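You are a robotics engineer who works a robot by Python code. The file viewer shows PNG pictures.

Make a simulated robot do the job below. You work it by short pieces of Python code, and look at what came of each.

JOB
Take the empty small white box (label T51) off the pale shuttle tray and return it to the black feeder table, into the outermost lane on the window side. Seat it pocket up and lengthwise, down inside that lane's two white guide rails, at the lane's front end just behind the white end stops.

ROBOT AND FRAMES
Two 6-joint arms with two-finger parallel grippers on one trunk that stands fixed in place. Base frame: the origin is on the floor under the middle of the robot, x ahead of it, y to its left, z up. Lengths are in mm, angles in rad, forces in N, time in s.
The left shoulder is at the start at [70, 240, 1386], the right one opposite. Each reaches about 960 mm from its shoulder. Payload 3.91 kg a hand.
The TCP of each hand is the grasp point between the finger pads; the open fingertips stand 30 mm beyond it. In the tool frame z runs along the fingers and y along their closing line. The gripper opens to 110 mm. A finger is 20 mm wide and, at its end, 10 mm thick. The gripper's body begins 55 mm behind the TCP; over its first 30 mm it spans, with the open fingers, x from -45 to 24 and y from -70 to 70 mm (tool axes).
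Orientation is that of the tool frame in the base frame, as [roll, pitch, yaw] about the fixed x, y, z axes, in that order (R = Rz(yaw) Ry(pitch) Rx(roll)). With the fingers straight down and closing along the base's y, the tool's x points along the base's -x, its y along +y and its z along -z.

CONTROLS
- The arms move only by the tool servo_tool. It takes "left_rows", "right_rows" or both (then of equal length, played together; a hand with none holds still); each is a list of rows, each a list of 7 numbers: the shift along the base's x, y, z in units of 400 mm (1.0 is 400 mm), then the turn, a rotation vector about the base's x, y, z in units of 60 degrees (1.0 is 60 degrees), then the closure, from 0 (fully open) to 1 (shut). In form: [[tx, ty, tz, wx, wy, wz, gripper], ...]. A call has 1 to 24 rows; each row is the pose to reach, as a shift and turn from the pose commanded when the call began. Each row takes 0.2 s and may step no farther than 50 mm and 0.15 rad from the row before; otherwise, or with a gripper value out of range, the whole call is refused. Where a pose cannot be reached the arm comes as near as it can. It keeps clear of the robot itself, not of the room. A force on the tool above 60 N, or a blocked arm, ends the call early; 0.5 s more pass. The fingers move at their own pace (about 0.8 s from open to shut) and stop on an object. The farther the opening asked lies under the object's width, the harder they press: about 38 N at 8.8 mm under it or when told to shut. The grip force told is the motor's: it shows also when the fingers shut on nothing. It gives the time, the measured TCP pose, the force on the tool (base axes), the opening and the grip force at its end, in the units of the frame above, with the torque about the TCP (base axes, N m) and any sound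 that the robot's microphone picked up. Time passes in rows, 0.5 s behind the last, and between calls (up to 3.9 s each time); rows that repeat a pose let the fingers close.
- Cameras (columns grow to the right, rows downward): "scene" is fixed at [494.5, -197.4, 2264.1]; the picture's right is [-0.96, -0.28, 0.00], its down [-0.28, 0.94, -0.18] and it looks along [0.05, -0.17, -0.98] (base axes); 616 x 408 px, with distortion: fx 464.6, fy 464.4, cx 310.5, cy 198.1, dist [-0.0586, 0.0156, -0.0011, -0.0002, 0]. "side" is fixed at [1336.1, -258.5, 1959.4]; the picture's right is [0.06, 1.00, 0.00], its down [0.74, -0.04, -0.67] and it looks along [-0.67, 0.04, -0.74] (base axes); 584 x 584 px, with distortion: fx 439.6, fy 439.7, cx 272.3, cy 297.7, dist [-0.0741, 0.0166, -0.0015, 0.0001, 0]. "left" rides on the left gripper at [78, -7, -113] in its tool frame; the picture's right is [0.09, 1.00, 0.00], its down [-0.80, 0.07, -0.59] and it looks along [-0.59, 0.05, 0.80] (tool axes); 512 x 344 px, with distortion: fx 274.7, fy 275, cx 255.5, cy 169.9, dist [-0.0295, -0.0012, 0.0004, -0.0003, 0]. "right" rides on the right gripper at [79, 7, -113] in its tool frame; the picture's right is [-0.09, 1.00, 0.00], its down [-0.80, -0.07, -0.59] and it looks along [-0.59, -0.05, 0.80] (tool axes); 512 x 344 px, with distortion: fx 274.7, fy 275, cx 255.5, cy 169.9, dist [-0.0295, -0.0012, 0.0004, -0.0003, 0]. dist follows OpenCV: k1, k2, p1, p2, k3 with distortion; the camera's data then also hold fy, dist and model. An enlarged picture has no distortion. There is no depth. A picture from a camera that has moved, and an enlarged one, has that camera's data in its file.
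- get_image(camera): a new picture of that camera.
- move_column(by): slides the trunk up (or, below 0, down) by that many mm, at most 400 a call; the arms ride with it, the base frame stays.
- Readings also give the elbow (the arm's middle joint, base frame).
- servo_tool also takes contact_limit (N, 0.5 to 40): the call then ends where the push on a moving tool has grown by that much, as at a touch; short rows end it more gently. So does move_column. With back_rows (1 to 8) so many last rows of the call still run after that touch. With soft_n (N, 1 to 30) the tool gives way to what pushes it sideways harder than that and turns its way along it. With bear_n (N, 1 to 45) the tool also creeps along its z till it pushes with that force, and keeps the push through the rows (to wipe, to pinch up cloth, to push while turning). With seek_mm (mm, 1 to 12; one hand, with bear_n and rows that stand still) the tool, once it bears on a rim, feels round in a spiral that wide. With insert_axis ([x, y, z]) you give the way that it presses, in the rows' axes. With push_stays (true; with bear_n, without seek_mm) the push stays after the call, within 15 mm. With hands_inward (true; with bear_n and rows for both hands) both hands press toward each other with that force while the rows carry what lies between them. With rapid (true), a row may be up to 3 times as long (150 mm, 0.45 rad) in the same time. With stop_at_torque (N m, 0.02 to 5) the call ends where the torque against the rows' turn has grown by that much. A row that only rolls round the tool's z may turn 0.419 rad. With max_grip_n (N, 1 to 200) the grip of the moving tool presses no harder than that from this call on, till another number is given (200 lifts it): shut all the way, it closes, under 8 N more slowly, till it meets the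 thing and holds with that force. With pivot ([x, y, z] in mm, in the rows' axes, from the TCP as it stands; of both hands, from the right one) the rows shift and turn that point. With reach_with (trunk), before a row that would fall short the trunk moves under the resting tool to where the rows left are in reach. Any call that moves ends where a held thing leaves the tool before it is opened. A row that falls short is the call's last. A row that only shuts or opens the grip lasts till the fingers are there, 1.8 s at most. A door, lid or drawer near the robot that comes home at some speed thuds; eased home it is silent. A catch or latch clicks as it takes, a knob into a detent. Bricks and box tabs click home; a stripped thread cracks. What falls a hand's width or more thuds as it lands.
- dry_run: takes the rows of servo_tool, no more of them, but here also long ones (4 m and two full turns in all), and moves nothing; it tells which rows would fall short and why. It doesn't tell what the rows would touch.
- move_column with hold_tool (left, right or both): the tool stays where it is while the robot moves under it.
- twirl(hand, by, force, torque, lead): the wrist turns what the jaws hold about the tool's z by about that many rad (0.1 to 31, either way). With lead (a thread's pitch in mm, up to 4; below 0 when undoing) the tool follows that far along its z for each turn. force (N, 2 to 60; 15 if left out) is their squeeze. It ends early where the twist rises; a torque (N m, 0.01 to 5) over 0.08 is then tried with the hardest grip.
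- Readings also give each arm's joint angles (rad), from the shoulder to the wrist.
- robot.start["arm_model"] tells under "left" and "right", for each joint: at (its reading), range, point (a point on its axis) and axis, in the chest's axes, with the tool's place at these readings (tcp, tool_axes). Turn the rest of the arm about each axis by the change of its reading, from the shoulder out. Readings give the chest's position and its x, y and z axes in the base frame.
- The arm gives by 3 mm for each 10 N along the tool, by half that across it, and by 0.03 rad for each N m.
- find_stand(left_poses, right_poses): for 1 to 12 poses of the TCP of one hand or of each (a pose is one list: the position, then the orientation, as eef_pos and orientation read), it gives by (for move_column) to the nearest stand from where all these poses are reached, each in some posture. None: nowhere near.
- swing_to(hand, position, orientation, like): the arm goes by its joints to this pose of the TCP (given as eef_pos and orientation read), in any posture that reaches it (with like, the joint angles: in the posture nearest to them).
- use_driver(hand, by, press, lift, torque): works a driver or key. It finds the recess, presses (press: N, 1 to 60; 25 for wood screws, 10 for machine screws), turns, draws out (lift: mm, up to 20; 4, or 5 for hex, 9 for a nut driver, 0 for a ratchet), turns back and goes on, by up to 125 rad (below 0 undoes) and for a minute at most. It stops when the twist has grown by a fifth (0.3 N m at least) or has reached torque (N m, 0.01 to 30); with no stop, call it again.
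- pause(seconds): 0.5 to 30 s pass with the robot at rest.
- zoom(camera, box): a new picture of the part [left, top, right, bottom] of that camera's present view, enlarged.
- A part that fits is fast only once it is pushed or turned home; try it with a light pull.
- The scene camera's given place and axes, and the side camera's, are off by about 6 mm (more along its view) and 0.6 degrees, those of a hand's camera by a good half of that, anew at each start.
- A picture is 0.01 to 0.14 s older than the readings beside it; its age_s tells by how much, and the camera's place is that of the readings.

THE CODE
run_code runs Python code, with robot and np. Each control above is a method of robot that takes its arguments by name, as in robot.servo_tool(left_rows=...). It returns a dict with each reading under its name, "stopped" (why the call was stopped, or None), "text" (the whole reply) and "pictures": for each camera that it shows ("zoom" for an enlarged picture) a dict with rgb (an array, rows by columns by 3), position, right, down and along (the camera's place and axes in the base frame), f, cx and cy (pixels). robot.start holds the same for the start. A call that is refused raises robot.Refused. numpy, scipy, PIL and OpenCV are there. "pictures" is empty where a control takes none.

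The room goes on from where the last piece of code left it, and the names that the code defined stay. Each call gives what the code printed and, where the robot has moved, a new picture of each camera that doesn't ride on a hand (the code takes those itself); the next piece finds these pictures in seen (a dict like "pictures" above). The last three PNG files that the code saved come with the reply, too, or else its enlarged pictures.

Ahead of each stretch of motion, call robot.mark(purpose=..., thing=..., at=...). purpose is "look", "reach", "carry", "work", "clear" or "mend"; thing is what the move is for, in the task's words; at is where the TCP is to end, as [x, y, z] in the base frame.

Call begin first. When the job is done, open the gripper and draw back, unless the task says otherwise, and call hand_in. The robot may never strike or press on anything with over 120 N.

Request:
begin()

```text
The code runs in /workdir/runs/start0.
time: 0.0
left_eef_pos: [449.0, 377.7, 1269.5]
left_orientation: [-3.142, -0.001, -3.141]
left_ft_force: [-1.3, -0.6, -0.8]
left_torque: [0.02, 0.0, -0.03]
left_opening: 109.9
left_grip_force: 0.2
left_joint angles: [-0.318, 2.512, 0.0, 2.135, 2.281, -0.829, 0.44]
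left_elbow: [194.4, 483.0, 1693.9]
right_eef_pos: [354.2, -418.7, 1315.0]
right_orientation: [3.141, -0.001, 3.139]
right_ft_force: [-0.1, 0.1, 0.6]
right_torque: [0.0, -0.02, 0.01]
right_opening: 110.1
right_grip_force: 0.0
right_joint angles: [0.239, 1.852, 0.0, 2.3, -1.206, 1.566, -2.445]
right_elbow: [63.9, -633.4, 1502.1]
trunk travel left (down, up): [-881.0, 59.0]
chest position: [1.8, -1.2, 1385.6]
chest axes: [[1.0, -0.0004, -0.0019], [0.0004, 1.0, 0.0005], [0.0019, -0.0005, 1.0]]
at 0 s; pictures: scene, side
```

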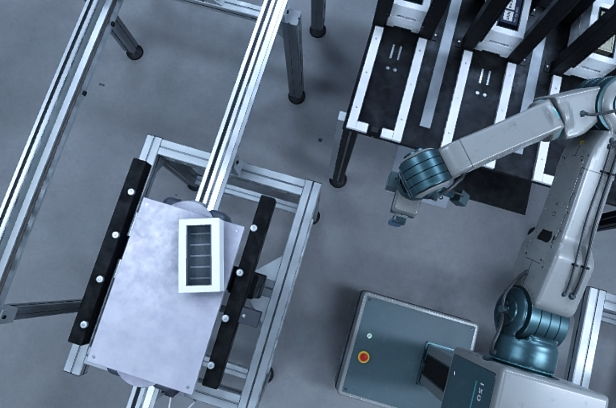

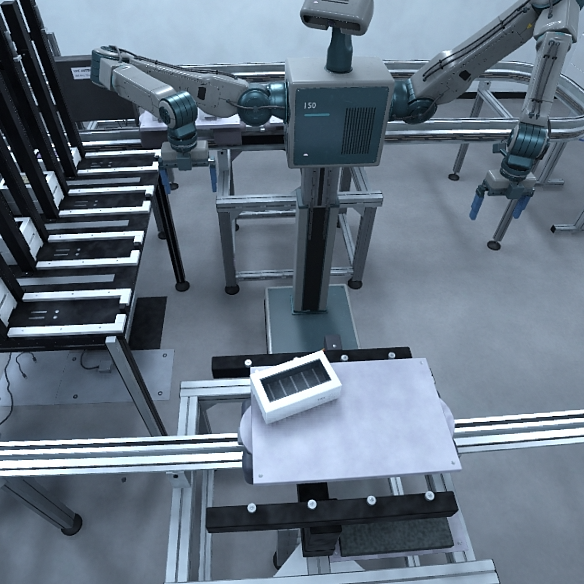

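```python
import numpy as np, cv2
from PIL import Image
print(robot.start.keys())
for k,v in robot.start['pictures'].items():
    print(k,{a:b for a,b in v.items() if a!='rgb'})
print(robot.start['arm_model'])
def sv(p,name,s=1):
    im=Image.fromarray(np.asarray(p['rgb']).astype(np.uint8))
    if s!=1: im=im.resize((int(im.width*s),int(im.height*s)),Image.BICUBIC)
    im.save(name)
z1=robot.zoom(camera='scene',box=[150,195,260,305])['pictures']['zoom']; sv(z1,'z1.png')
z2=robot.zoom(camera='side',box=[235,330,355,450])['pictures']['zoom']; sv(z2,'z2.png')
z3=robot.zoom(camera='scene',box=[320,0,500,180])['pictures']['zoom']; sv(z3,'z3.png')
for z in (z1,z2,z3): print(z['rgb'].shape,{a:b for a,b in z.items() if a!='rgb'})
```

```text
dict_keys(['stopped', 'text', 'time', 'left_eef_pos', 'left_orientation', 'left_ft_force', 'left_torque', 'left_opening', 'left_grip_force', 'left_joint angles', 'left_elbow', 'right_eef_pos', 'right_orientation', 'right_ft_force', 'right_torque', 'right_opening', 'right_grip_force', 'right_joint angles', 'right_elbow', 'trunk travel left (down, up)', 'chest position', 'chest axes', 'pictures', 'arm_model'])
scene {'position': array([ 494.5, -197.4, 2264.1]), 'right': array([-0.9599, -0.2804,  0.    ]), 'down': array([-0.2761,  0.9449, -0.1762]), 'along': array([ 0.0494, -0.1691, -0.9844]), 'f': 464.6, 'cx': 310.5, 'cy': 198.1, 'fy': 464.4, 'dist': array([-0.0586,  0.0156, -0.0011, -0.0002,  0.    ]), 'model': 'radial', 'age_s': 0.079}
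right {'position': array([ 275.8, -412.6, 1429.2]), 'right': array([0.0884, 0.9961, 0.0022]), 'down': array([ 0.8002, -0.0724,  0.5953]), 'along': array([ 0.5931, -0.0509, -0.8036]), 'f': 274.7, 'cx': 255.5, 'cy': 169.9, 'fy': 275.0, 'dist': array([-0.0295, -0.0012,  0.0004, -0.0003,  0.    ]), 'model': 'radial', 'age_s': 0.091}
left {'position': array([ 373.7,  370.2, 1382.4]), 'right': array([-0.0881,  0.9961, -0.0013]), 'down': array([0.8011, 0.0717, 0.5942]), 'along': array([ 0.592 ,  0.0513, -0.8043]), 'f': 274.7, 'cx': 255.5, 'cy': 169.9, 'fy': 275.0, 'dist': array([-0.0295, -0.0012,  0.0004, -0.0003,  0.    ]), 'model': 'radial', 'age_s': 0.069}
side {'position': array([1336.1, -258.5, 1959.4]), 'right': array([0.0571, 0.9984, 0.    ]), 'down': array([ 0.7436, -0.0426, -0.6672]), 'along': array([-0.6661,  0.0381, -0.7449]), 'f': 439.6, 'cx': 272.3, 'cy': 297.7, 'fy': 439.7, 'dist': array([-0.0741,  0.0166, -0.0015,  0.0001,  0.    ]), 'model': 'radial', 'age_s': 0.095}
{'left': {'at': [-0.31835, 2.51153, 0.0, 2.13384, 2.28097, -0.8299, 0.44052], 'range': [[-1.15192, 2.96706], [-0.40143, 2.56563], [0.0, 0.0], [0.03491, 2.51327], [-2.86234, 2.86234], [-2.00713, 2.00713], [-3.00197, 3.00197]], 'point': [[67.4, 166.4, 0.7], [67.4, 240.6, 0.7], [98.3, 313.2, 95.1], [189.5, 482.4, 309.2], [281.0, 456.1, 241.3], [444.9, 379.0, 76.6], [445.0, 379.0, 21.6]], 'axis': [[0.0, -1.0, 0.0005], [0.9503, -0.0001, -0.3112], [0.0, 0.0, 0.0], [-0.1834, 0.8077, -0.5603], [-0.6695, 0.3148, 0.6728], [-0.4262, -0.9046, -0.0009], [-0.003, 0.0004, 1.0]], 'slides': [False, False, False, False, False, False, False], 'tcp': [445.4, 378.9, -113.4], 'tool_axes': [[-1.0, -0.0002, -0.003], [-0.0002, 1.0, -0.0004], [0.003, -0.0004, -1.0]]}, 'right': {'at': [0.23841, 1.8511, 0.0, 2.30069, -1.2062,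 1.56608, -2.44521], 'range': [[-1.15192, 2.96706], [-0.40143, 2.56563], [0.0, 0.0], [0.03491, 2.51327], [-2.86234, 2.86234], [-2.00713, 2.00713], [-3.00197, 3.00197]], 'point': [[67.4, -165.2, 0.9], [67.4, -239.4, 0.9], [59.3, -357.5, 34.0], [59.8, -633.3, 116.0], [160.2, -573.8, 123.0], [348.1, -417.0, 122.5], [348.3, -417.0, 67.5]], 'axis': [[0.0, -1.0, 0.0005], [-0.9712, -0.0001, -0.2381], [0.0, 0.0, 0.0], [-0.2288, 0.277, 0.9332], [0.7677, 0.6408, -0.002], [-0.6408, 0.7677, -0.0029], [0.004, -0.0004, -1.0]], 'slides': [False, False, False, False, False, False, False], 'tcp': [348.9, -417.0, -67.5], 'tool_axes': [[-1.0, 0.0009, -0.004], [0.0009, 1.0, -0.0004], [0.004, -0.0004, -1.0]]}}
(411, 616, 3) {'position': array([ 494.5, -197.4, 2264.1]), 'right': array([-0.9599, -0.2804,  0.    ]), 'down': array([-0.2761,  0.9449, -0.1762]), 'along': array([ 0.0494, -0.1691, -0.9844]), 'f': 1715.9, 'cx': 700.6, 'cy': 11.2, 'age_s': 0.079}
(584, 584, 3) {'position': array([1336.1, -258.5, 1959.4]), 'right': array([0.0571, 0.9984, 0.    ]), 'down': array([ 0.7436, -0.0426, -0.6672]), 'along': array([-0.6661,  0.0381, -0.7449]), 'f': 2104.4, 'cx': 181.6, 'cy': -154.8, 'age_s': 0.095}
(411, 616, 3) {'position': array([ 494.5, -197.4, 2264.1]), 'right': array([-0.9599, -0.2804,  0.    ]), 'down': array([-0.2761,  0.9449, -0.1762]), 'along': array([ 0.0494, -0.1691, -0.9844]), 'f': 1039.3, 'cx': 81.4, 'cy': 451.0, 'age_s': 0.079}
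at 0 s; pictures: z1.png, z2.png, z3.png
```

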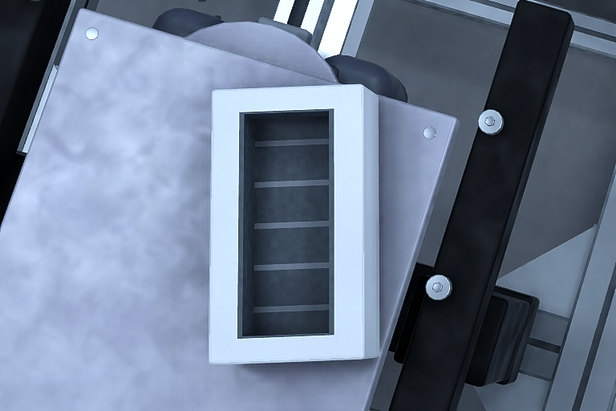

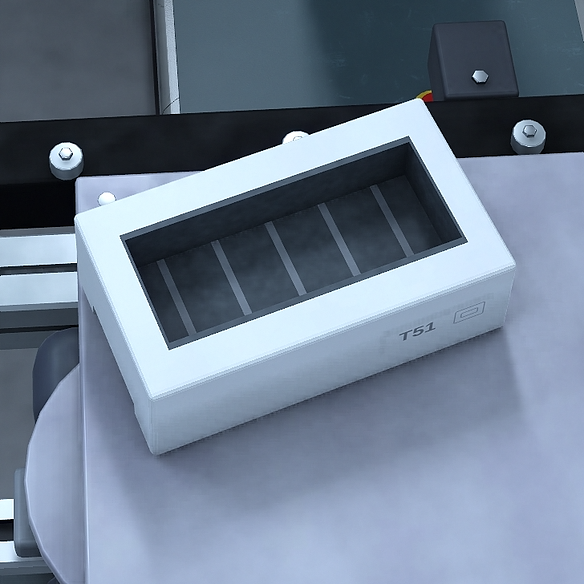

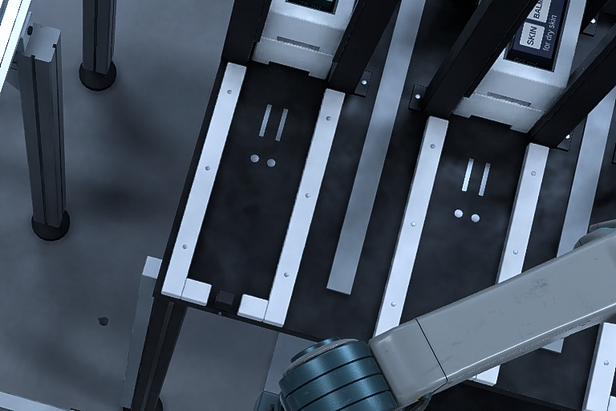

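```python
sv(robot.get_image(camera='left')['pictures']['left'],'l.png',2)
sv(robot.get_image(camera='right')['pictures']['right'],'r.png',2)
sv(robot.get_image(camera='side')['pictures']['side'],'s.png',2)
```

```text
at 0 s; pictures: l.png, r.png, s.png
```

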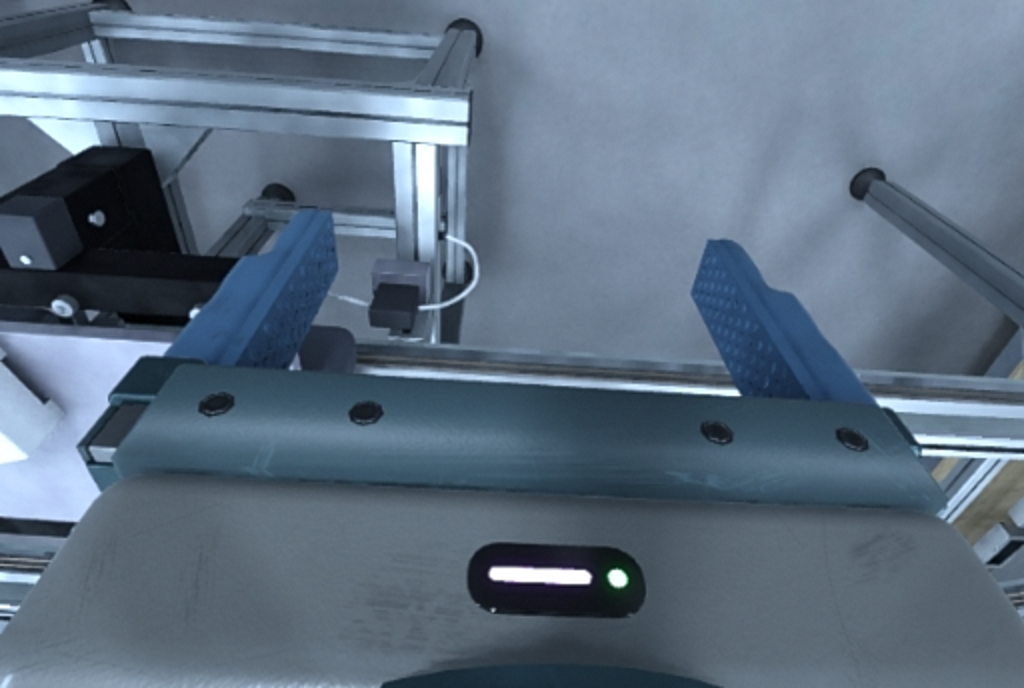

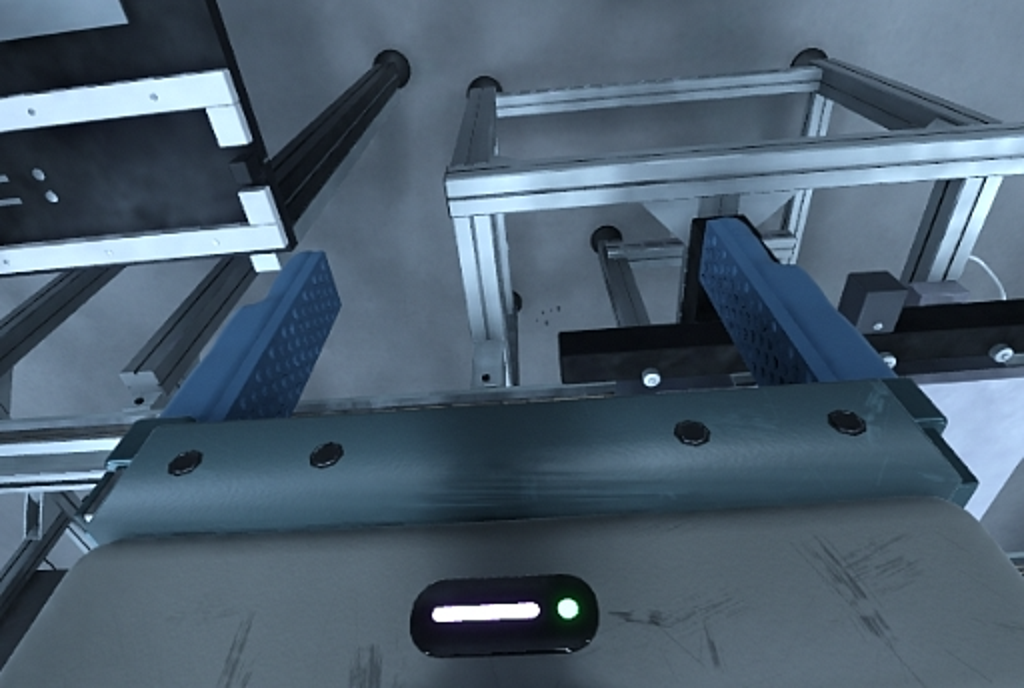

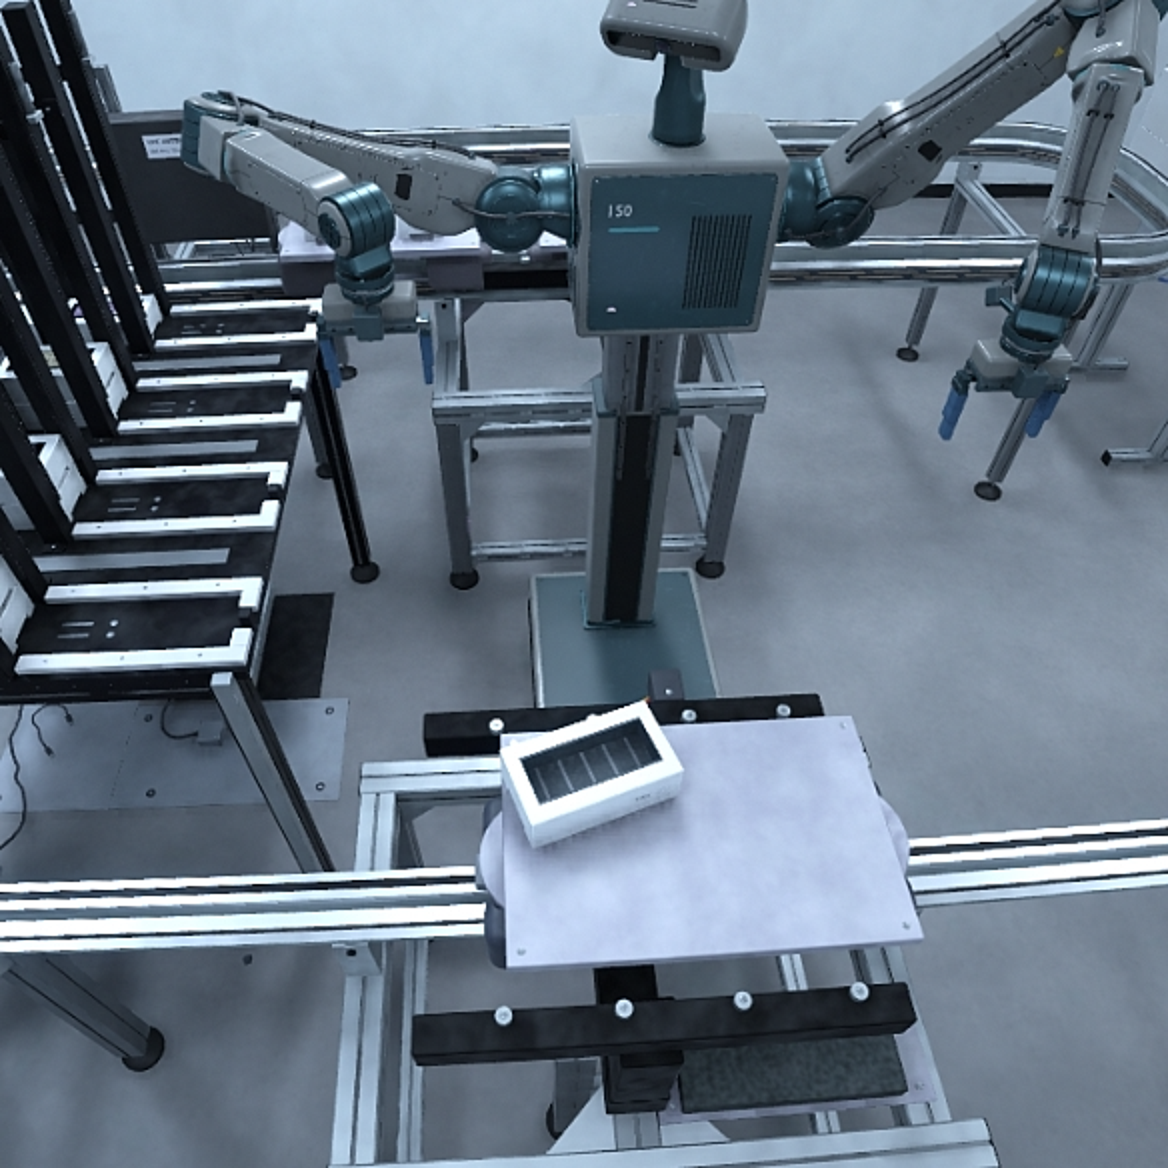

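```python
def ray(p,u,v):
    f=p['f']; fy=p.get('fy',f)
    if 'dist' in p:
        K=np.array([[f,0,p['cx']],[0,fy,p['cy']],[0,0,1.]])
        x,y=cv2.undistortPoints(np.array([[[u,v]]],float),K,np.array(p['dist'],float))[0,0]
    else: x,y=(u-p['cx'])/f,(v-p['cy'])/fy
    d=np.array(p['along'])+x*np.array(p['right'])+y*np.array(p['down'])
    return np.array(p['position'],float),d/np.linalg.norm(d)
def tri(*obs):
    A=np.zeros((3,3));b=np.zeros(3);rs=[ray(*o) for o in obs]
    for o,d in rs:
        M=np.eye(3)-np.outer(d,d);A+=M;b+=M@o
    X=np.linalg.solve(A,b)
    return X,[round(float(np.linalg.norm(np.cross(X-o,d))),1) for o,d in rs]
def onz(p,u,v,z):
    o,d=ray(p,u,v);return o+d*(z-o[2])/d[2]
def proj(p,X):
    d=np.array(X,float)-p['position'];c=np.array([d@p['right'],d@p['down'],d@p['along']])
    K=np.array([[p['f'],0,p['cx']],[0,p.get('fy',p['f']),p['cy']],[0,0,1.]])
    return cv2.projectPoints(c[None],np.zeros(3),np.zeros(3),K,np.array(p.get('dist',np.zeros(5)),float))[0].ravel()
np.set_printoptions(precision=1,suppress=True)
C=[]
for a,b in [((212,89),(152,399)),((364,84),(75,216)),((365,358),(421,98)),((209,363),(516,265))]:
    X,e=tri((z1,*a),(z2,*b));C.append(X);print(X,e)
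C=np.array(C);print([np.linalg.norm(C[i]-C[i-1]) for i in range(4)],C.mean(0))
print('tray screw',tri((z1,429,133),(z2,107,199)))
z4=robot.zoom(camera='side',box=[0,240,150,390])['pictures']['zoom']; sv(z4,'z4.png',2)
z5=robot.zoom(camera='right',box=[0,10,200,144])['pictures']['zoom']; sv(z5,'z5.png',2)
z6=robot.zoom(camera='scene',box=[300,10,510,150])['pictures']['zoom']; sv(z6,'z6.png',2)
```

```text
[ 872.7 -249.9 1054.9] [4.0, 4.0]
[ 770.5 -283.6 1053.4] [4.1, 4.1]
[ 710.2 -102.1 1054.2] [4.4, 4.4]
[ 812.3  -69.  1055.7] [4.2, 4.2]
[np.float64(190.78514051158496), np.float64(107.62042901586813), np.float64(191.31169108142618), np.float64(107.36115258926408)] [ 791.4 -176.1 1054.5]
tray screw (array([ 725.7, -267.1,  996.7]), [3.6, 3.6])
at 0 s; pictures: z4.png, z5.png, z6.png
```

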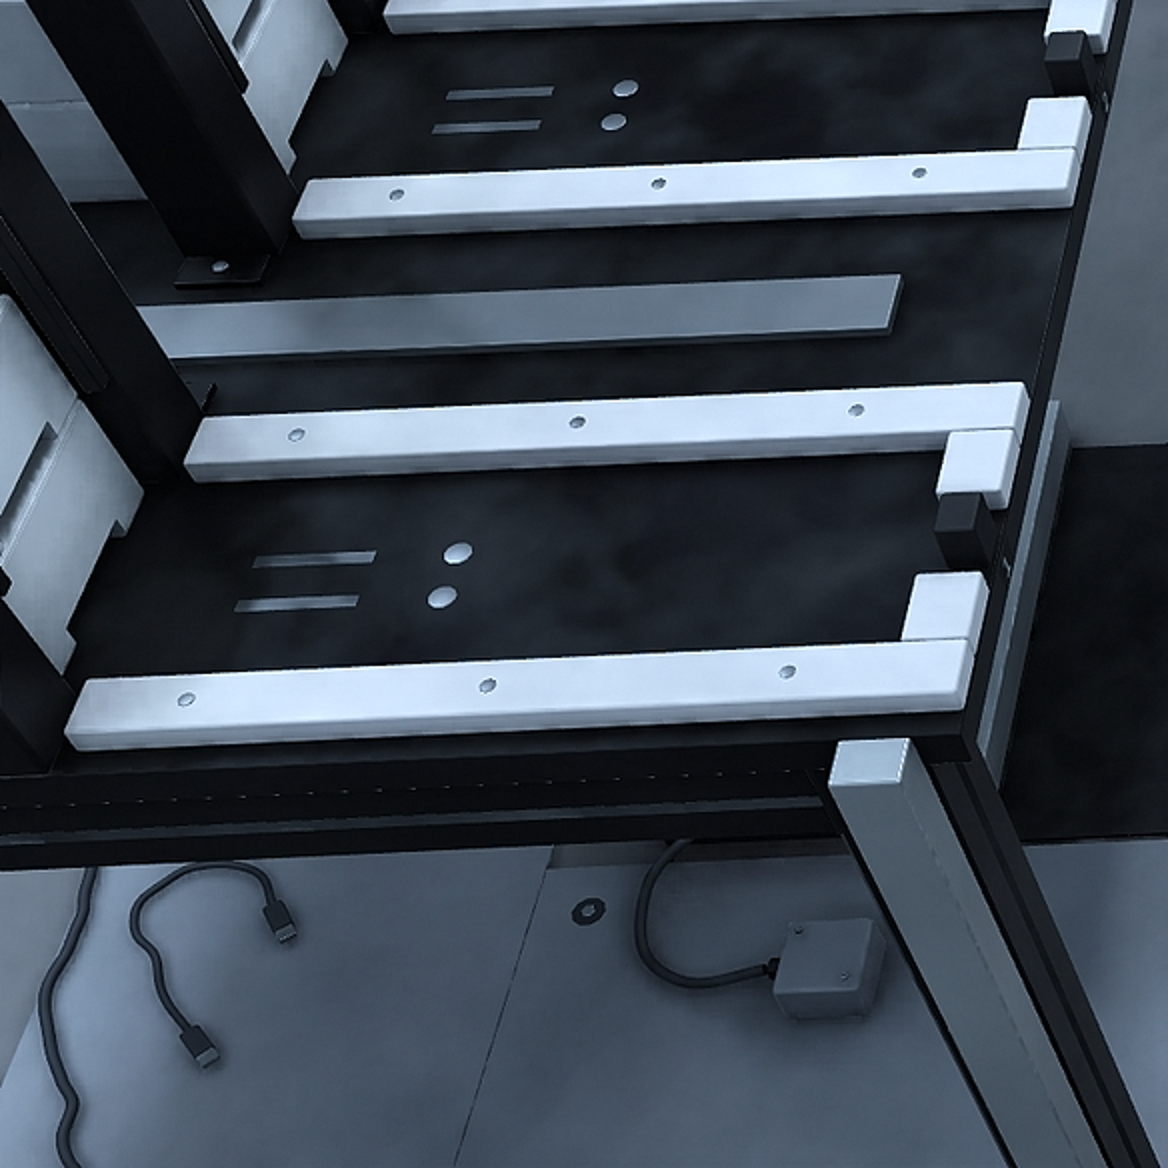

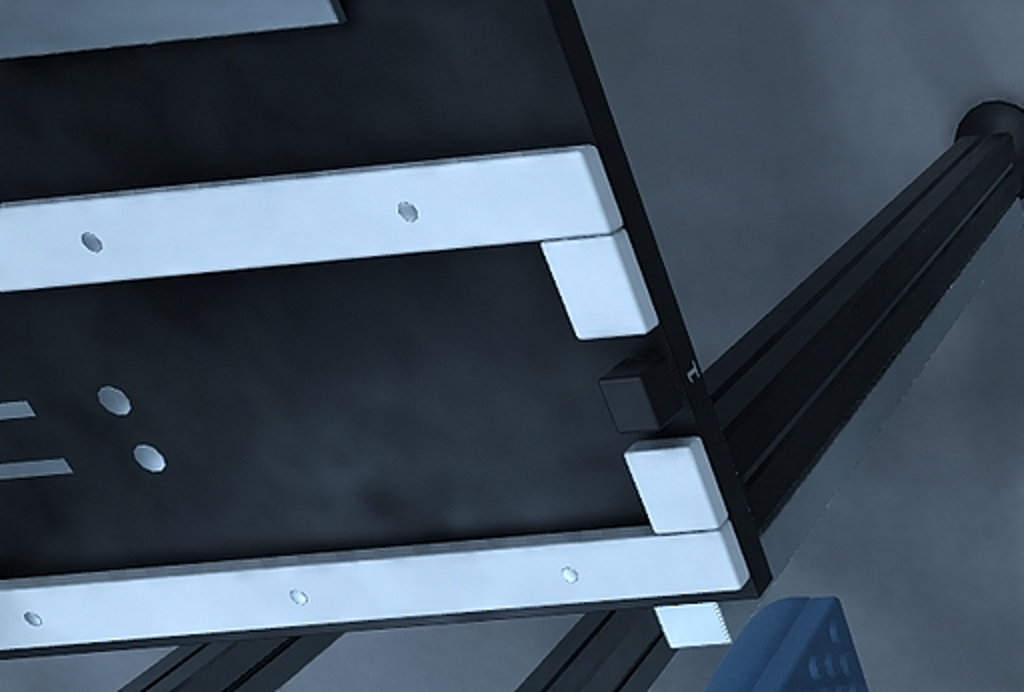

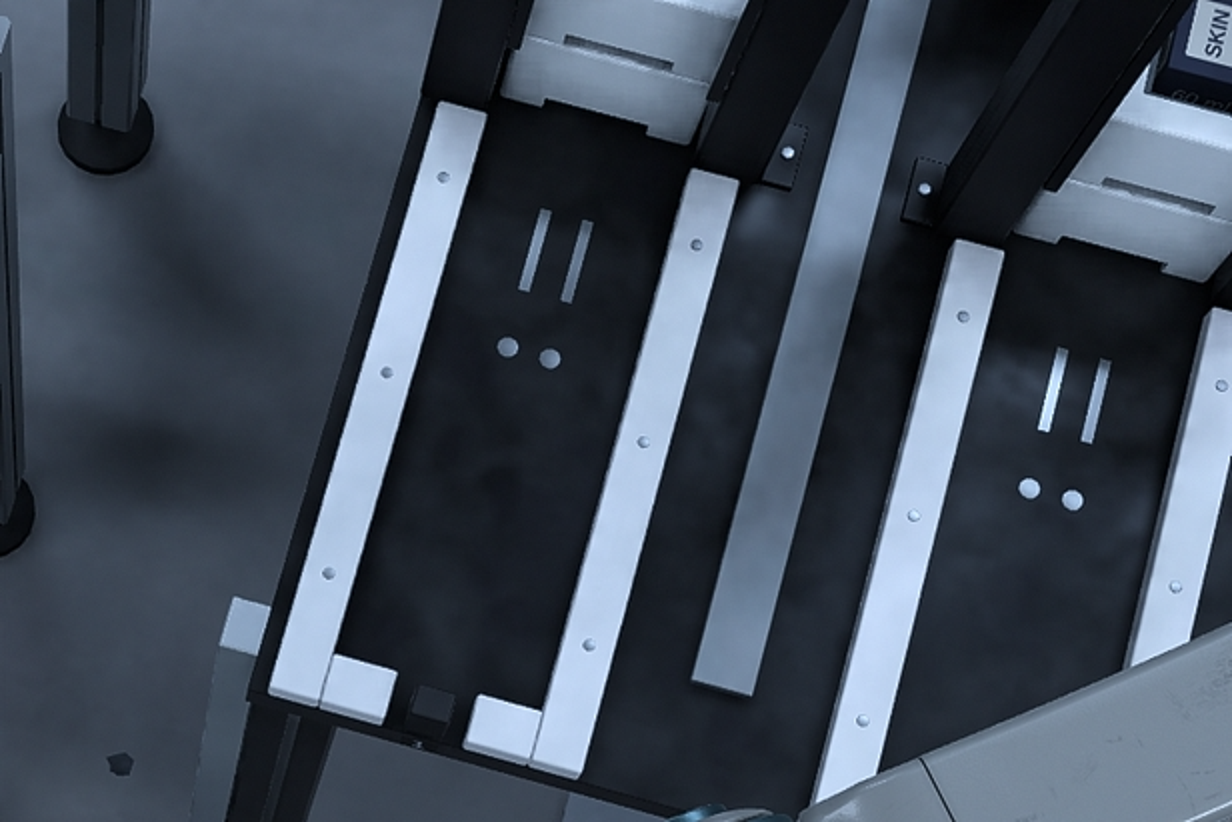

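```python
h=lambda u,v:((u+0.5)/2-0.5,(v+0.5)/2-0.5)
F={ 'outer scr front':((328,573),(787,672),(570,575)),
 'outer scr mid':((386,372),(488,685),(298,597)),
 'outer scr back':((443,177),(186,699),(32,618)),
 'inner scr front':((589,645),(856,409),(407,211)),
 'inner scr mid':((643,442),(577,422),(92,242)),
 'inner scr back':((696,244),(296,434),None),
 'dot outer':((507,347),(442,597),(149,458)),
 'dot inner':((549,358),(457,553),(114,401)),
 'stop outer corner':((398,670),(917,574),(624,453)),
 'stop inner corner':((480,694),(936,492),(579,339)),
 'stop outer root':((334,654),(901,641),(653,533)),
 'stop inner root':((543,711),(949,432),(541,241)),
}
for k,(a,b,c) in F.items():
    o=[(z6,*h(*a)),(z4,*h(*b))]
    s=f"{k:20s} {tri(*o)}"
    if c: s+=f"  all {tri(*o,(z5,*h(*c)))} side+hand {tri(o[1],(z5,*h(*c)))}"
    print(s)
z7=robot.zoom(camera='side',box=[0,0,200,200])['pictures']['zoom']; sv(z7,'z7.png',1.5)
z8=robot.zoom(camera='left',box=[362,170,512,344])['pictures']['zoom']; sv(z8,'z8.png',1.5)
z9=robot.zoom(camera='right',box=[0,170,150,344])['pictures']['zoom']; sv(z9,'z9.png',1.5)
```

```text
outer scr front      (array([ 506.5, -731.3,  932.1]), [3.0, 3.0])  all (array([ 502.3, -734.5,  923.6]), [5.6, 3.2, 3.1]) side+hand (array([ 499.2, -733.2,  922.6]), [0.7, 0.7])
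outer scr mid        (array([ 506.5, -848.9,  932.4]), [3.0, 3.0])  all (array([ 502.1, -853.1,  923.4]), [5.8, 3.2, 3.3]) side+hand (array([ 499. , -851.7,  922.4]), [0.4, 0.4])
outer scr back       (array([ 506.2, -967.2,  931.6]), [2.8, 2.8])  all (array([ 501.8, -972.1,  922.5]), [5.7, 3.0, 3.3]) side+hand (array([ 498.8, -970.8,  921.5]), [0.0, 0.0])
inner scr front      (array([ 364.9, -730.7,  933.8]), [3.0, 3.0])  all (array([ 360. , -733.1,  926. ]), [5.6, 2.7, 3.4]) side+hand (array([ 357.1, -731.7,  924.8]), [0.3, 0.3])
inner scr mid        (array([ 365.2, -848.5,  933.3]), [3.0, 3.0])  all (array([ 360.1, -851.8,  924.6]), [5.9, 2.7, 3.6]) side+hand (array([ 357.2, -850.2,  923.5]), [0.4, 0.4])
inner scr back       (array([ 365.4, -966.4,  933.4]), [3.0, 3.0])
dot outer            (array([ 447.6, -888.1,  918.6]), [3.0, 3.0])  all (array([ 442.9, -892.2,  909.7]), [5.8, 2.9, 3.3]) side+hand (array([ 439.9, -890.7,  908.7]), [0.1, 0.1])
dot inner            (array([ 424.3, -888.1,  919.1]), [2.9, 2.9])  all (array([ 419.4, -892. ,  910.1]), [5.8, 2.9, 3.5]) side+hand (array([ 416.4, -890.6,  909. ]), [0.2, 0.2])
stop outer corner    (array([ 457.3, -689.6,  931.4]), [3.7, 3.7])  all (array([ 453. , -692.1,  923.7]), [5.9, 3.6, 3.1]) side+hand (array([ 450.2, -690.3,  922.6]), [1.0, 1.0])
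stop inner corner    (array([ 412.8, -689.2,  931.7]), [3.3, 3.3])  all (array([ 408.5, -691.4,  924.4]), [5.5, 3.1, 3.0]) side+hand (array([ 405.8, -689.8,  923.3]), [0.7, 0.7])
stop outer root      (array([ 491.8, -689.5,  930.5]), [3.2, 3.2])  all (array([ 487.4, -692.7,  922.5]), [5.4, 3.6, 3.1]) side+hand (array([ 484.4, -691.5,  921.5]), [1.6, 1.6])
stop inner root      (array([ 378.9, -689.5,  931.9]), [3.2, 3.2])  all (array([ 374.1, -691.6,  924.2]), [5.8, 2.9, 3.4]) side+hand (array([ 371.3, -690. ,  922.9]), [0.3, 0.3])
at 0 s; pictures: z7.png, z8.png, z9.png
```

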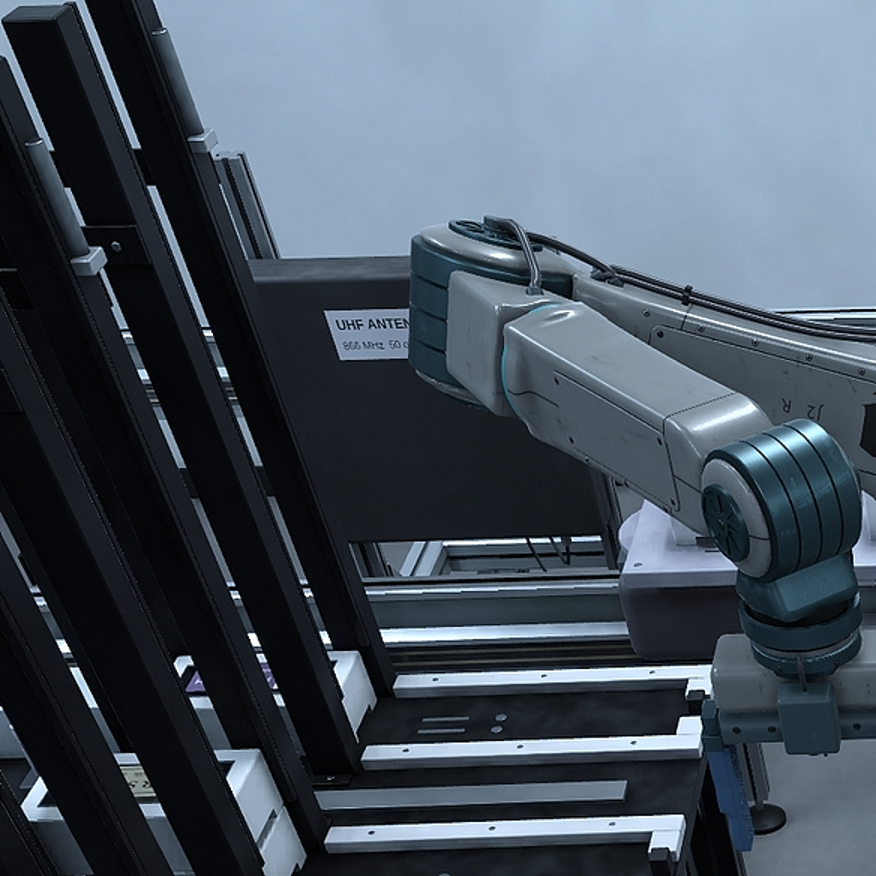

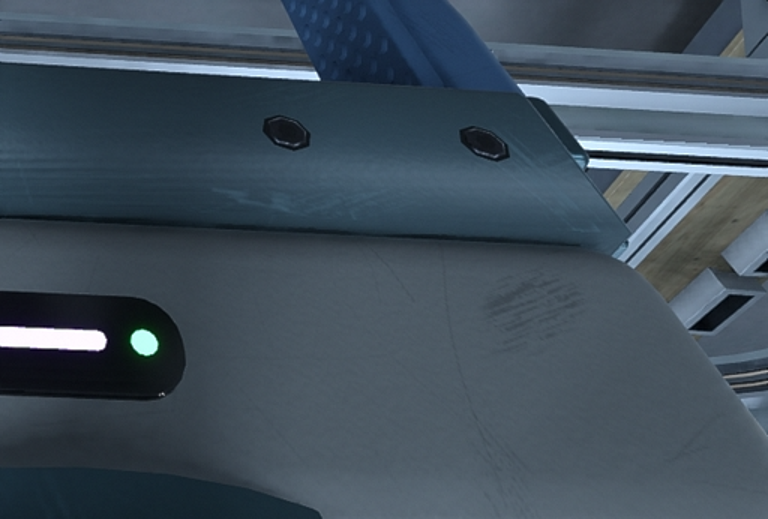

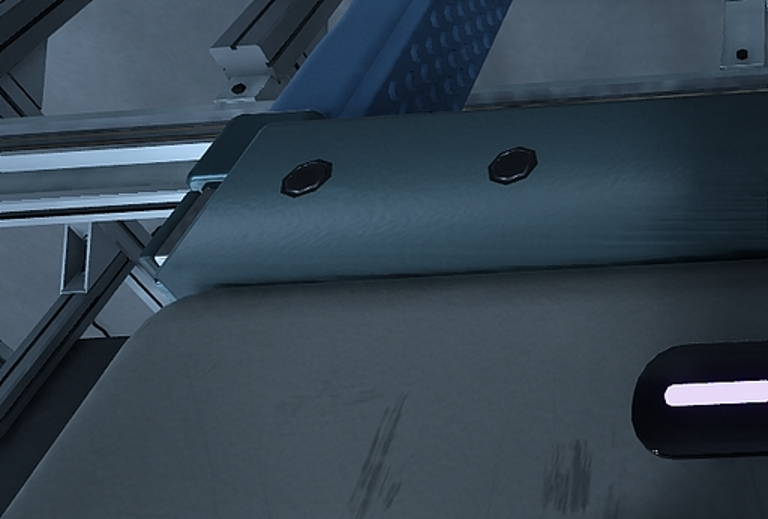

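```python
S=robot.start['pictures']['side']
za=robot.zoom(camera='side',box=[384,0,584,200])['pictures']['zoom']; sv(za,'za.png',1.5)
zb=robot.zoom(camera='side',box=[130,0,330,200])['pictures']['zoom']; sv(zb,'zb.png',1.5)
zc=robot.zoom(camera='right',box=[400,170,512,344])['pictures']['zoom']; sv(zc,'zc.png',1.5)
W=onz(S,470,98,0);print(W)
for u in (60,200,400,580):
    o,d=ray(S,u,0);print(o+d*(W[0]-o[0])/d[0])
for uv in [(118,320),(135,248),(146,198),(152,162)]: print(onz(S,*uv,923))
print(onz(z9,100/1.5,338/1.5,0))
```

```text
[-3119.5  2088.3     0. ]
[-3119.5 -1851.3   963.5]
[-3119.5  -638.    919.8]
[-3119.5  1144.9   903.8]
[-3119.5  2862.4   932.6]
[ 474.  -681.3  923. ]
[ 145.3 -678.9  923. ]
[-155.8 -681.3  923. ]
[-428.4 -693.   923. ]
[ 2517.3 -2863.6     0. ]
at 0 s; pictures: za.png, zb.png, zc.png
```

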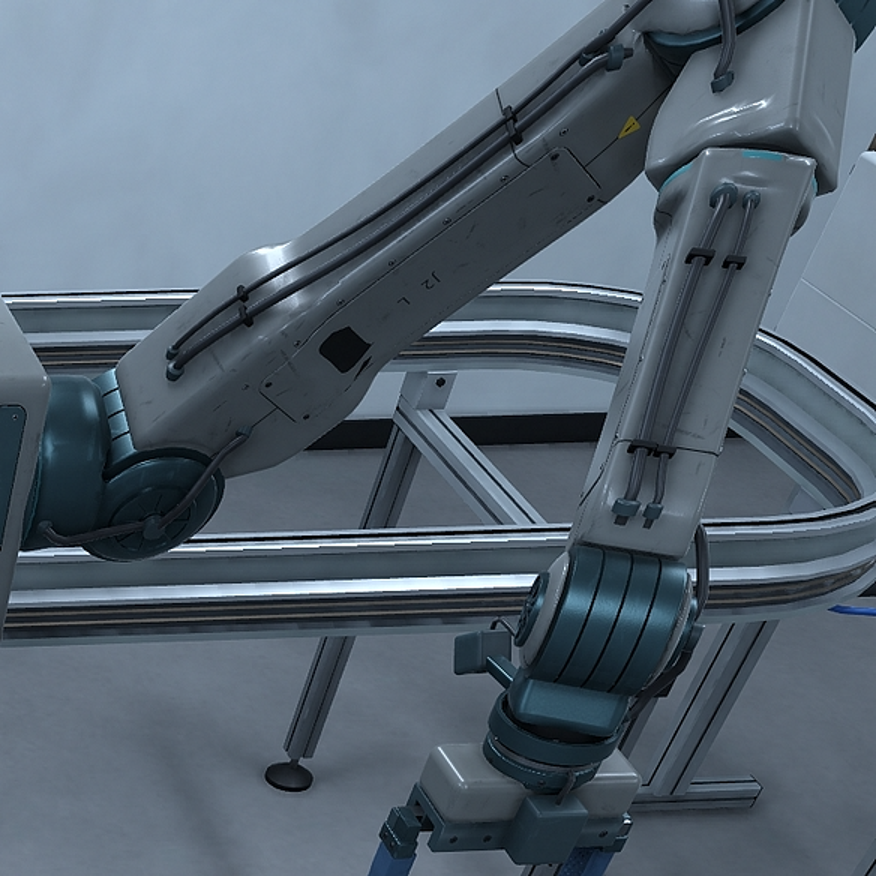

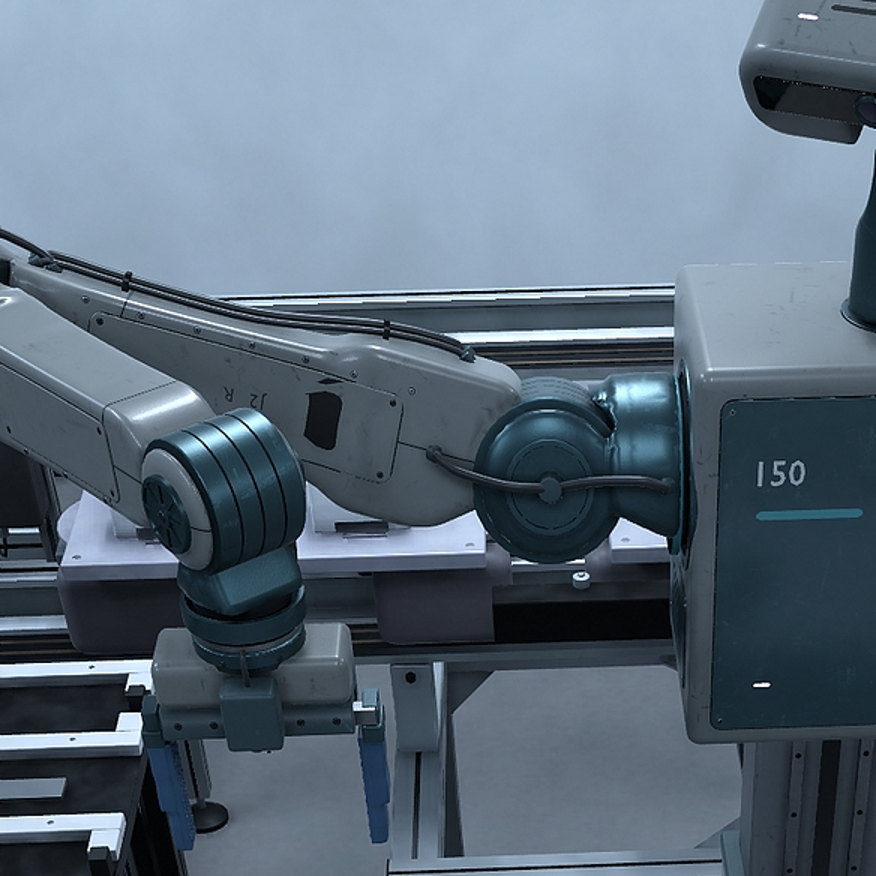

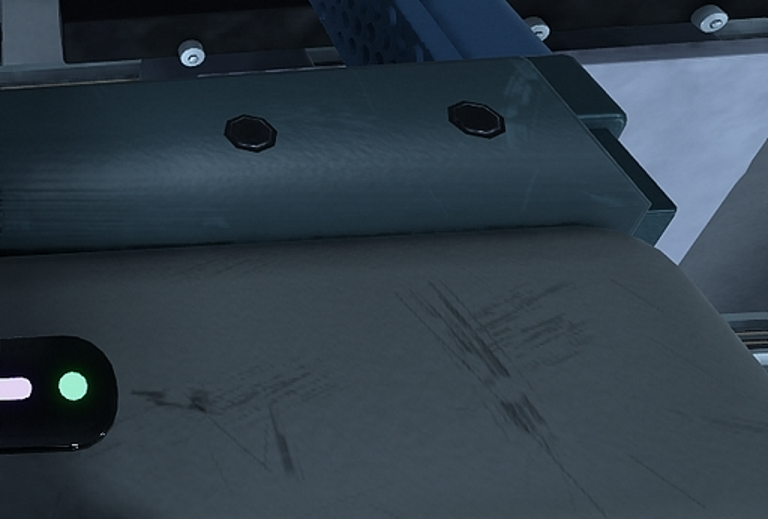

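```python
zd=robot.zoom(camera='left',box=[0,240,100,330])['pictures']['zoom']; sv(zd,'zd.png',1.5)
ze=robot.zoom(camera='right',box=[0,255,90,330])['pictures']['zoom']
Image.fromarray(np.clip(ze['rgb']*2.0,0,255).astype(np.uint8)).resize((768,519)).save('ze.png')
zf=robot.zoom(camera='left',box=[0,140,130,260])['pictures']['zoom']; sv(zf,'zf.png',1.5)
R0=robot.start['pictures']['right'];L0=robot.start['pictures']['left']
for p,uv in [(R0,(0,315)),(R0,(511,305)),(L0,(0,310)),(L0,(511,310))]:
    o,d=ray(p,*uv);print(d*100,o+d*(2517-o[0])/d[0])
# pocket
for a,b in [((239,112),(169,350)),((334,109),(120,236)),((333,335),(410,136)),((237,338),(468,241))]:
    print('pocket',tri((z1,*a),(z2,*b)))
print('floor rib', onz(z1,329,141,1020),onz(z2,160,260,1020),onz(z2,160,260,1015),onz(z2,160,260,1025))
```

```text
[ 63.3 -70.4 -32.1] [ 2517.  -2906.3   292.3]
[ 73.4  59.1 -33.6] [2517.  1392.   401.7]
[ 74.  -58.7 -32.9] [ 2517.  -1328.5   429.4]
[ 62.5  70.7 -33. ] [2517.  2794.3  250.9]
pocket (array([ 848.6, -240.2, 1056.1]), [3.6, 3.6])
pocket (array([ 784.8, -261.1, 1055.7]), [3.6, 3.6])
pocket (array([ 735.6, -111.2, 1057.6]), [4.1, 4.1])
pocket (array([ 798.7,  -90.7, 1057.6]), [4.1, 4.1])
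floor rib [ 789.3 -243.4 1020. ] [ 778.6 -237.6 1020. ] [ 775.6 -237.5 1015. ] [ 781.6 -237.8 1025. ]
at 0 s; pictures: zd.png, ze.png, zf.png
```

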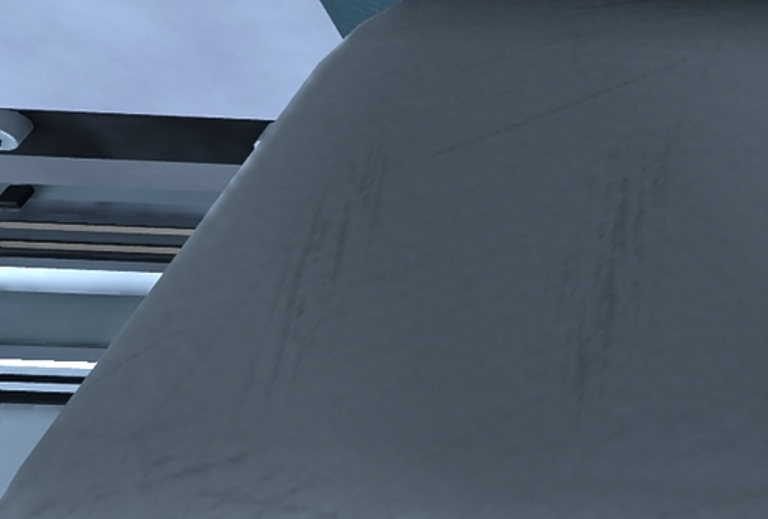

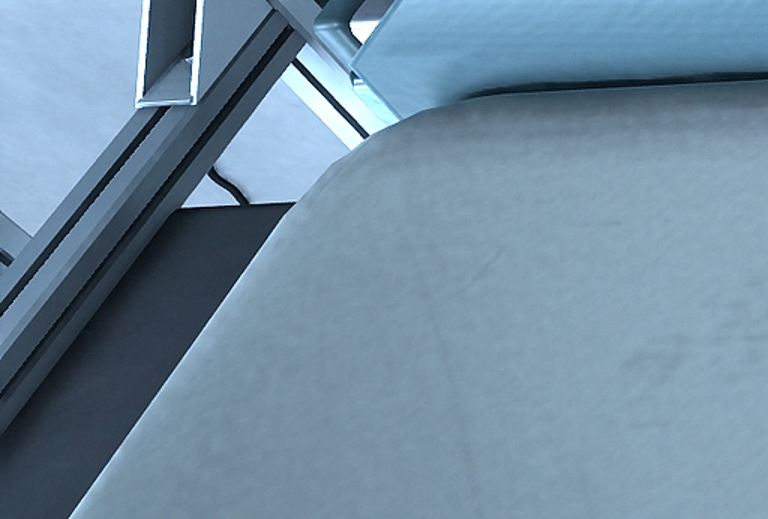

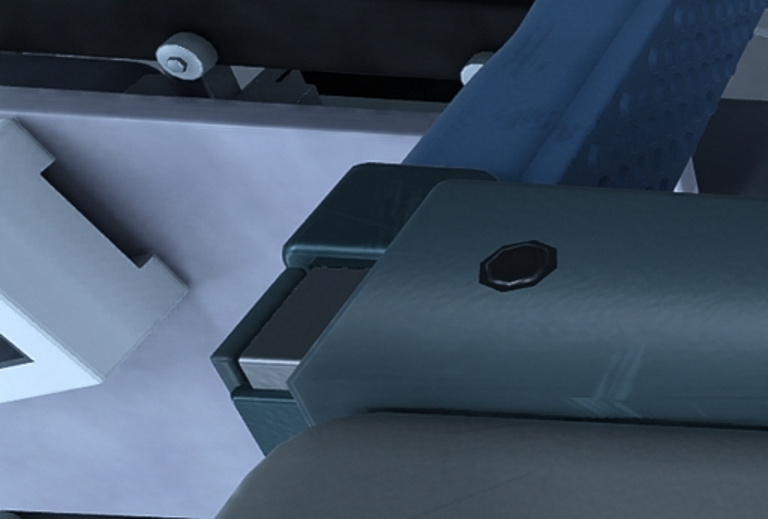

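```python
from scipy.spatial.transform import Rotation as Rot, Slerp
def RO(o): return Rot.from_euler('xyz',o)
Rdown=Rot.from_matrix(np.diag([-1.,1,-1]))
def Ryaw(deg): return Rot.from_euler('z',deg,degrees=True)*Rdown
cmd={'p':np.array(robot.start['right_eef_pos'],float),'R':RO(robot.start['right_orientation']),'g':0.0}
def row(p,R,g): return [*((np.array(p)-cmd['p'])/400),*((R*cmd['R'].inv()).as_rotvec()/(np.pi/3)),float(g)]
def ease(n,a=0.25):
    t=np.linspace(0,1,2001);v=np.clip(np.minimum(t,1-t)/a,0,1);s=np.cumsum(v);s/=s[-1]
    return np.interp(np.arange(1,n+1)/n,t,s)
def bez(P,s):
    P=[np.array(p,float) for p in P]
    while len(P)>1: P=[a*(1-s)+b*s for a,b in zip(P,P[1:])]
    return P[0]
def plan(P,R,g,n,a=0.25,rs=(0,1)):
    P=[cmd['p']]+list(P);ss=np.linspace(0,1,400);pts=np.array([bez(P,s) for s in ss])
    L=np.r_[0,np.cumsum(np.linalg.norm(np.diff(pts,axis=0),axis=1))]+ss*1e-6;L/=L[-1]
    sl=Slerp([0,1],Rot.concatenate([cmd['R'],R]));out=[]
    for s in ease(n,a):
        r=float(np.clip((s-rs[0])/(rs[1]-rs[0]),0,1))
        out.append((bez(P,np.interp(s,L,ss)),sl(r),cmd['g']+(g-cmd['g'])*s))
    return out
def rows(pl): return [[float(x) for x in row(*w)] for w in pl]
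def go(pl,**k):
    r=robot.servo_tool(right_rows=rows(pl),**k)
    if r['stopped'] is None: cmd.update(p=pl[-1][0],R=pl[-1][1],g=pl[-1][2])
    else: cmd.update(p=np.array(r['right_eef_pos'],float),R=RO(r['right_orientation']),g=pl[-1][2])
    print('\n'.join(l for l in r['text'].split('\n') if not l.startswith('left')))
    return r
# hand camera in the tool frame
Rt=cmd['R'].as_matrix()
camt={'position':Rt.T@(R0['position']-cmd['p']),**{k:Rt.T@R0[k] for k in('right','down','along')}}
def camat(p,R):
    M=R.as_matrix();c={k:v for k,v in R0.items() if k!='rgb'}
    c['position']=np.array(p)+M@camt['position']
    for k in('right','down','along'): c[k]=M@camt[k]
    return c
pm=np.array([640,-235,1235.]);Rm=Rot.from_euler('y',-30,degrees=True)*Ryaw(-42)
c=camat(pm,Rm);print(c['position'],[proj(c,x) for x in C])
for uv in[(256,190),(450,185),(490,240),(511,300)]:
    o,d=ray(c,*uv);print(uv,o+d*(3000-o[0])/d[0])
pl=plan([pm],Rm,0.0,11)
print(robot.dry_run(right_rows=rows(pl))['text'])
print(robot.dry_run(right_rows=rows([(pm,Rm,0),([748,-188,1130],Ryaw(-71.6),.45),([748,-188,1055],Ryaw(-71.6),.45),([748,-188,1140],Ryaw(-71.6),.45),([560,-500,1140],Ryaw(-80),.45),([386,-795,1050],Ryaw(-90),.45),([386,-795,968],Ryaw(-90),.45)]))['text'])
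```

```text
[ 535.9 -178.  1306.6] [array([303.3, 104.7]), array([242.3,  93.5]), array([338.3, -85. ]), array([402.9, -30.8])]
(256, 190) [ 3000.  -1704.    -80.7]
(450, 185) [3000.  -128.6  935.9]
(490, 240) [3000.  -158.5 1373.1]
(511, 300) [3000.  -285.  1731.6]
right hand would fall short: row 5, 6, 7, 8, 9, 10, 11 (row 5: joint 2 at its end (1 is at the shoulder); short by 17.0 mm and 0.035 rad; no clear posture reaches the last pose from here; it does with the tool turned by [0.175, -0.175, 0.105] rad about the base axes; with reach_with the robot looks for a place from which the rows are in reach)
right hand would fall short: row 1, 2, 3, 4, 5, 6 (row 1: joint 2 at its end (1 is at the shoulder); short by 211.0 mm and 0.541 rad; another posture of the arm reaches the last pose; with reach_with the robot looks for a place from which the rows are in reach)
at 0 s; pictures: scene, side
```

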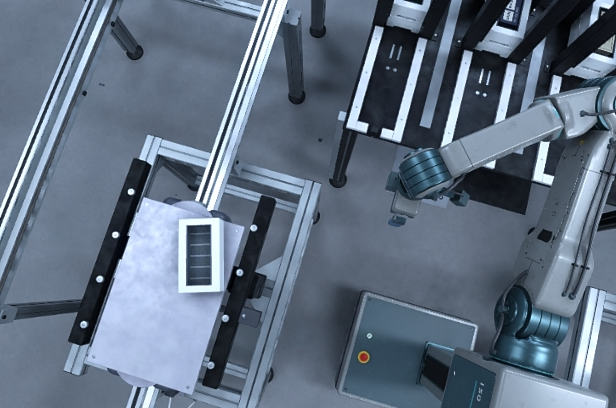

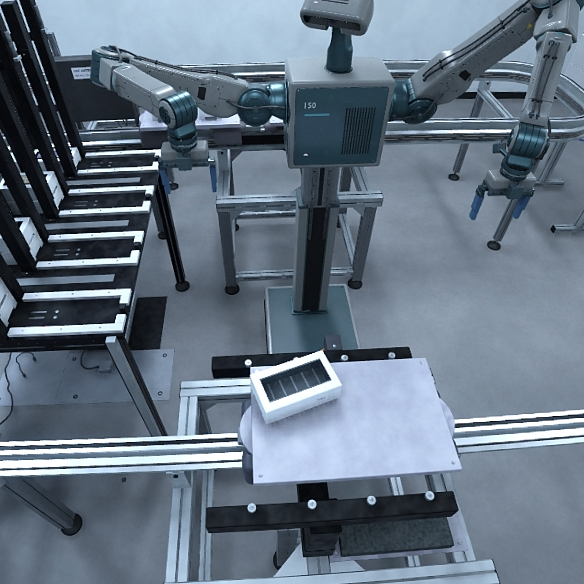

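```python
from scipy.optimize import least_squares
np.set_printoptions(precision=2,suppress=True,linewidth=160)
AM=robot.start['arm_model']['right']
chp=np.array(robot.start['chest position']);chA=np.array(robot.start['chest axes']).T
def fk(q,dz=0,M=AM):
    R=np.eye(3);t=np.zeros(3);pts=[]
    for i in range(7):
        p=np.array(M['point'][i]);a=np.array(M['axis'][i]);pts.append(R@p+t)
        if np.linalg.norm(a)<.5: continue
        Ri=Rot.from_rotvec(a/np.linalg.norm(a)*(q[i]-M['at'][i])).as_matrix()
        t=R@(p-Ri@p)+t;R=R@Ri
    W=lambda x:chA@x+chp+[0,0,dz]
    return W(R@np.array(M['tcp'])+t),chA@R@np.array(M['tool_axes']).T,[W(p) for p in pts]
rg=np.array(AM['range']);idx=[0,1,3,4,5,6]
def ik(p,R,q0,dz=0,lim=True):
    def res(x):
        q=np.zeros(7);q[idx]=x;P,M,_=fk(q,dz)
        return np.r_[P-p,300*(Rot.from_matrix(M)*R.inv()).as_rotvec()]
    b=(rg[idx,0],rg[idx,1]) if lim else (-np.inf,np.inf)
    x0=np.array(q0)[idx]
    if lim: x0=np.clip(x0,b[0]+1e-4,b[1]-1e-4)
    r=least_squares(res,x0,bounds=b,max_nfev=60);q=np.zeros(7);q[idx]=r.x
    return q,np.linalg.norm(r.fun)
def allik(p,R,dz=0,n=25):
    rs=np.random.default_rng(0);out=[]
    for _ in range(n):
        q,e=ik(np.array(p,float),R,rs.uniform(rg[:,0],rg[:,1]),dz)
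        if e<1 and not any(np.abs(q-o).max()<.05 for o in out): out.append(q)
    return out
print(fk(AM['at'])[0])
for name,p,R in [('start',cmd['p'],cmd['R']),('grasp',[748,-188,1055],Ryaw(-71.6)),('place',[386,-790,968],Ryaw(-90))]:
    for dz in (0,-200):
        print(name,dz)
        for q in allik(p,R,dz): print('   ',q,fk(q,dz)[2][3])
print(robot.find_stand(right_poses=[[748,-188,1055,*Ryaw(-71.6).as_euler('xyz')],[386,-790,968,*Ryaw(-90).as_euler('xyz')]])['text'])
```

```text
[ 350.4  -418.31 1317.23]
start 0
    [ 0.21  1.89  0.    2.29 -1.2   1.52 -2.46] [  62.61 -630.41 1514.66]
    [ 0.21  1.89  0.    2.29  1.94 -1.52  0.68] [  62.62 -630.43 1514.6 ]
start -200
    [ 0.27  2.48  0.    1.96 -0.63  1.53 -2.9 ] [   1.21 -491.32 1504.07]
    [ 0.27  2.48  0.    1.96  2.51 -1.53  0.24] [   1.21 -491.34 1504.05]
grasp 0
    [ 0.9  -0.09  0.    1.   -0.06 -1.9   1.3 ] [ 401.3  -205.83 1147.69]
grasp -200
place 0
    [-0.09  1.22  0.    1.12 -1.85  1.34 -2.  ] [  76.91 -625.72 1244.45]
    [-0.09  1.22  0.    1.12  1.29 -1.34  1.14] [  76.91 -625.71 1244.44]
place -200
by: 0.0
at 0 s; pictures: scene, side
```

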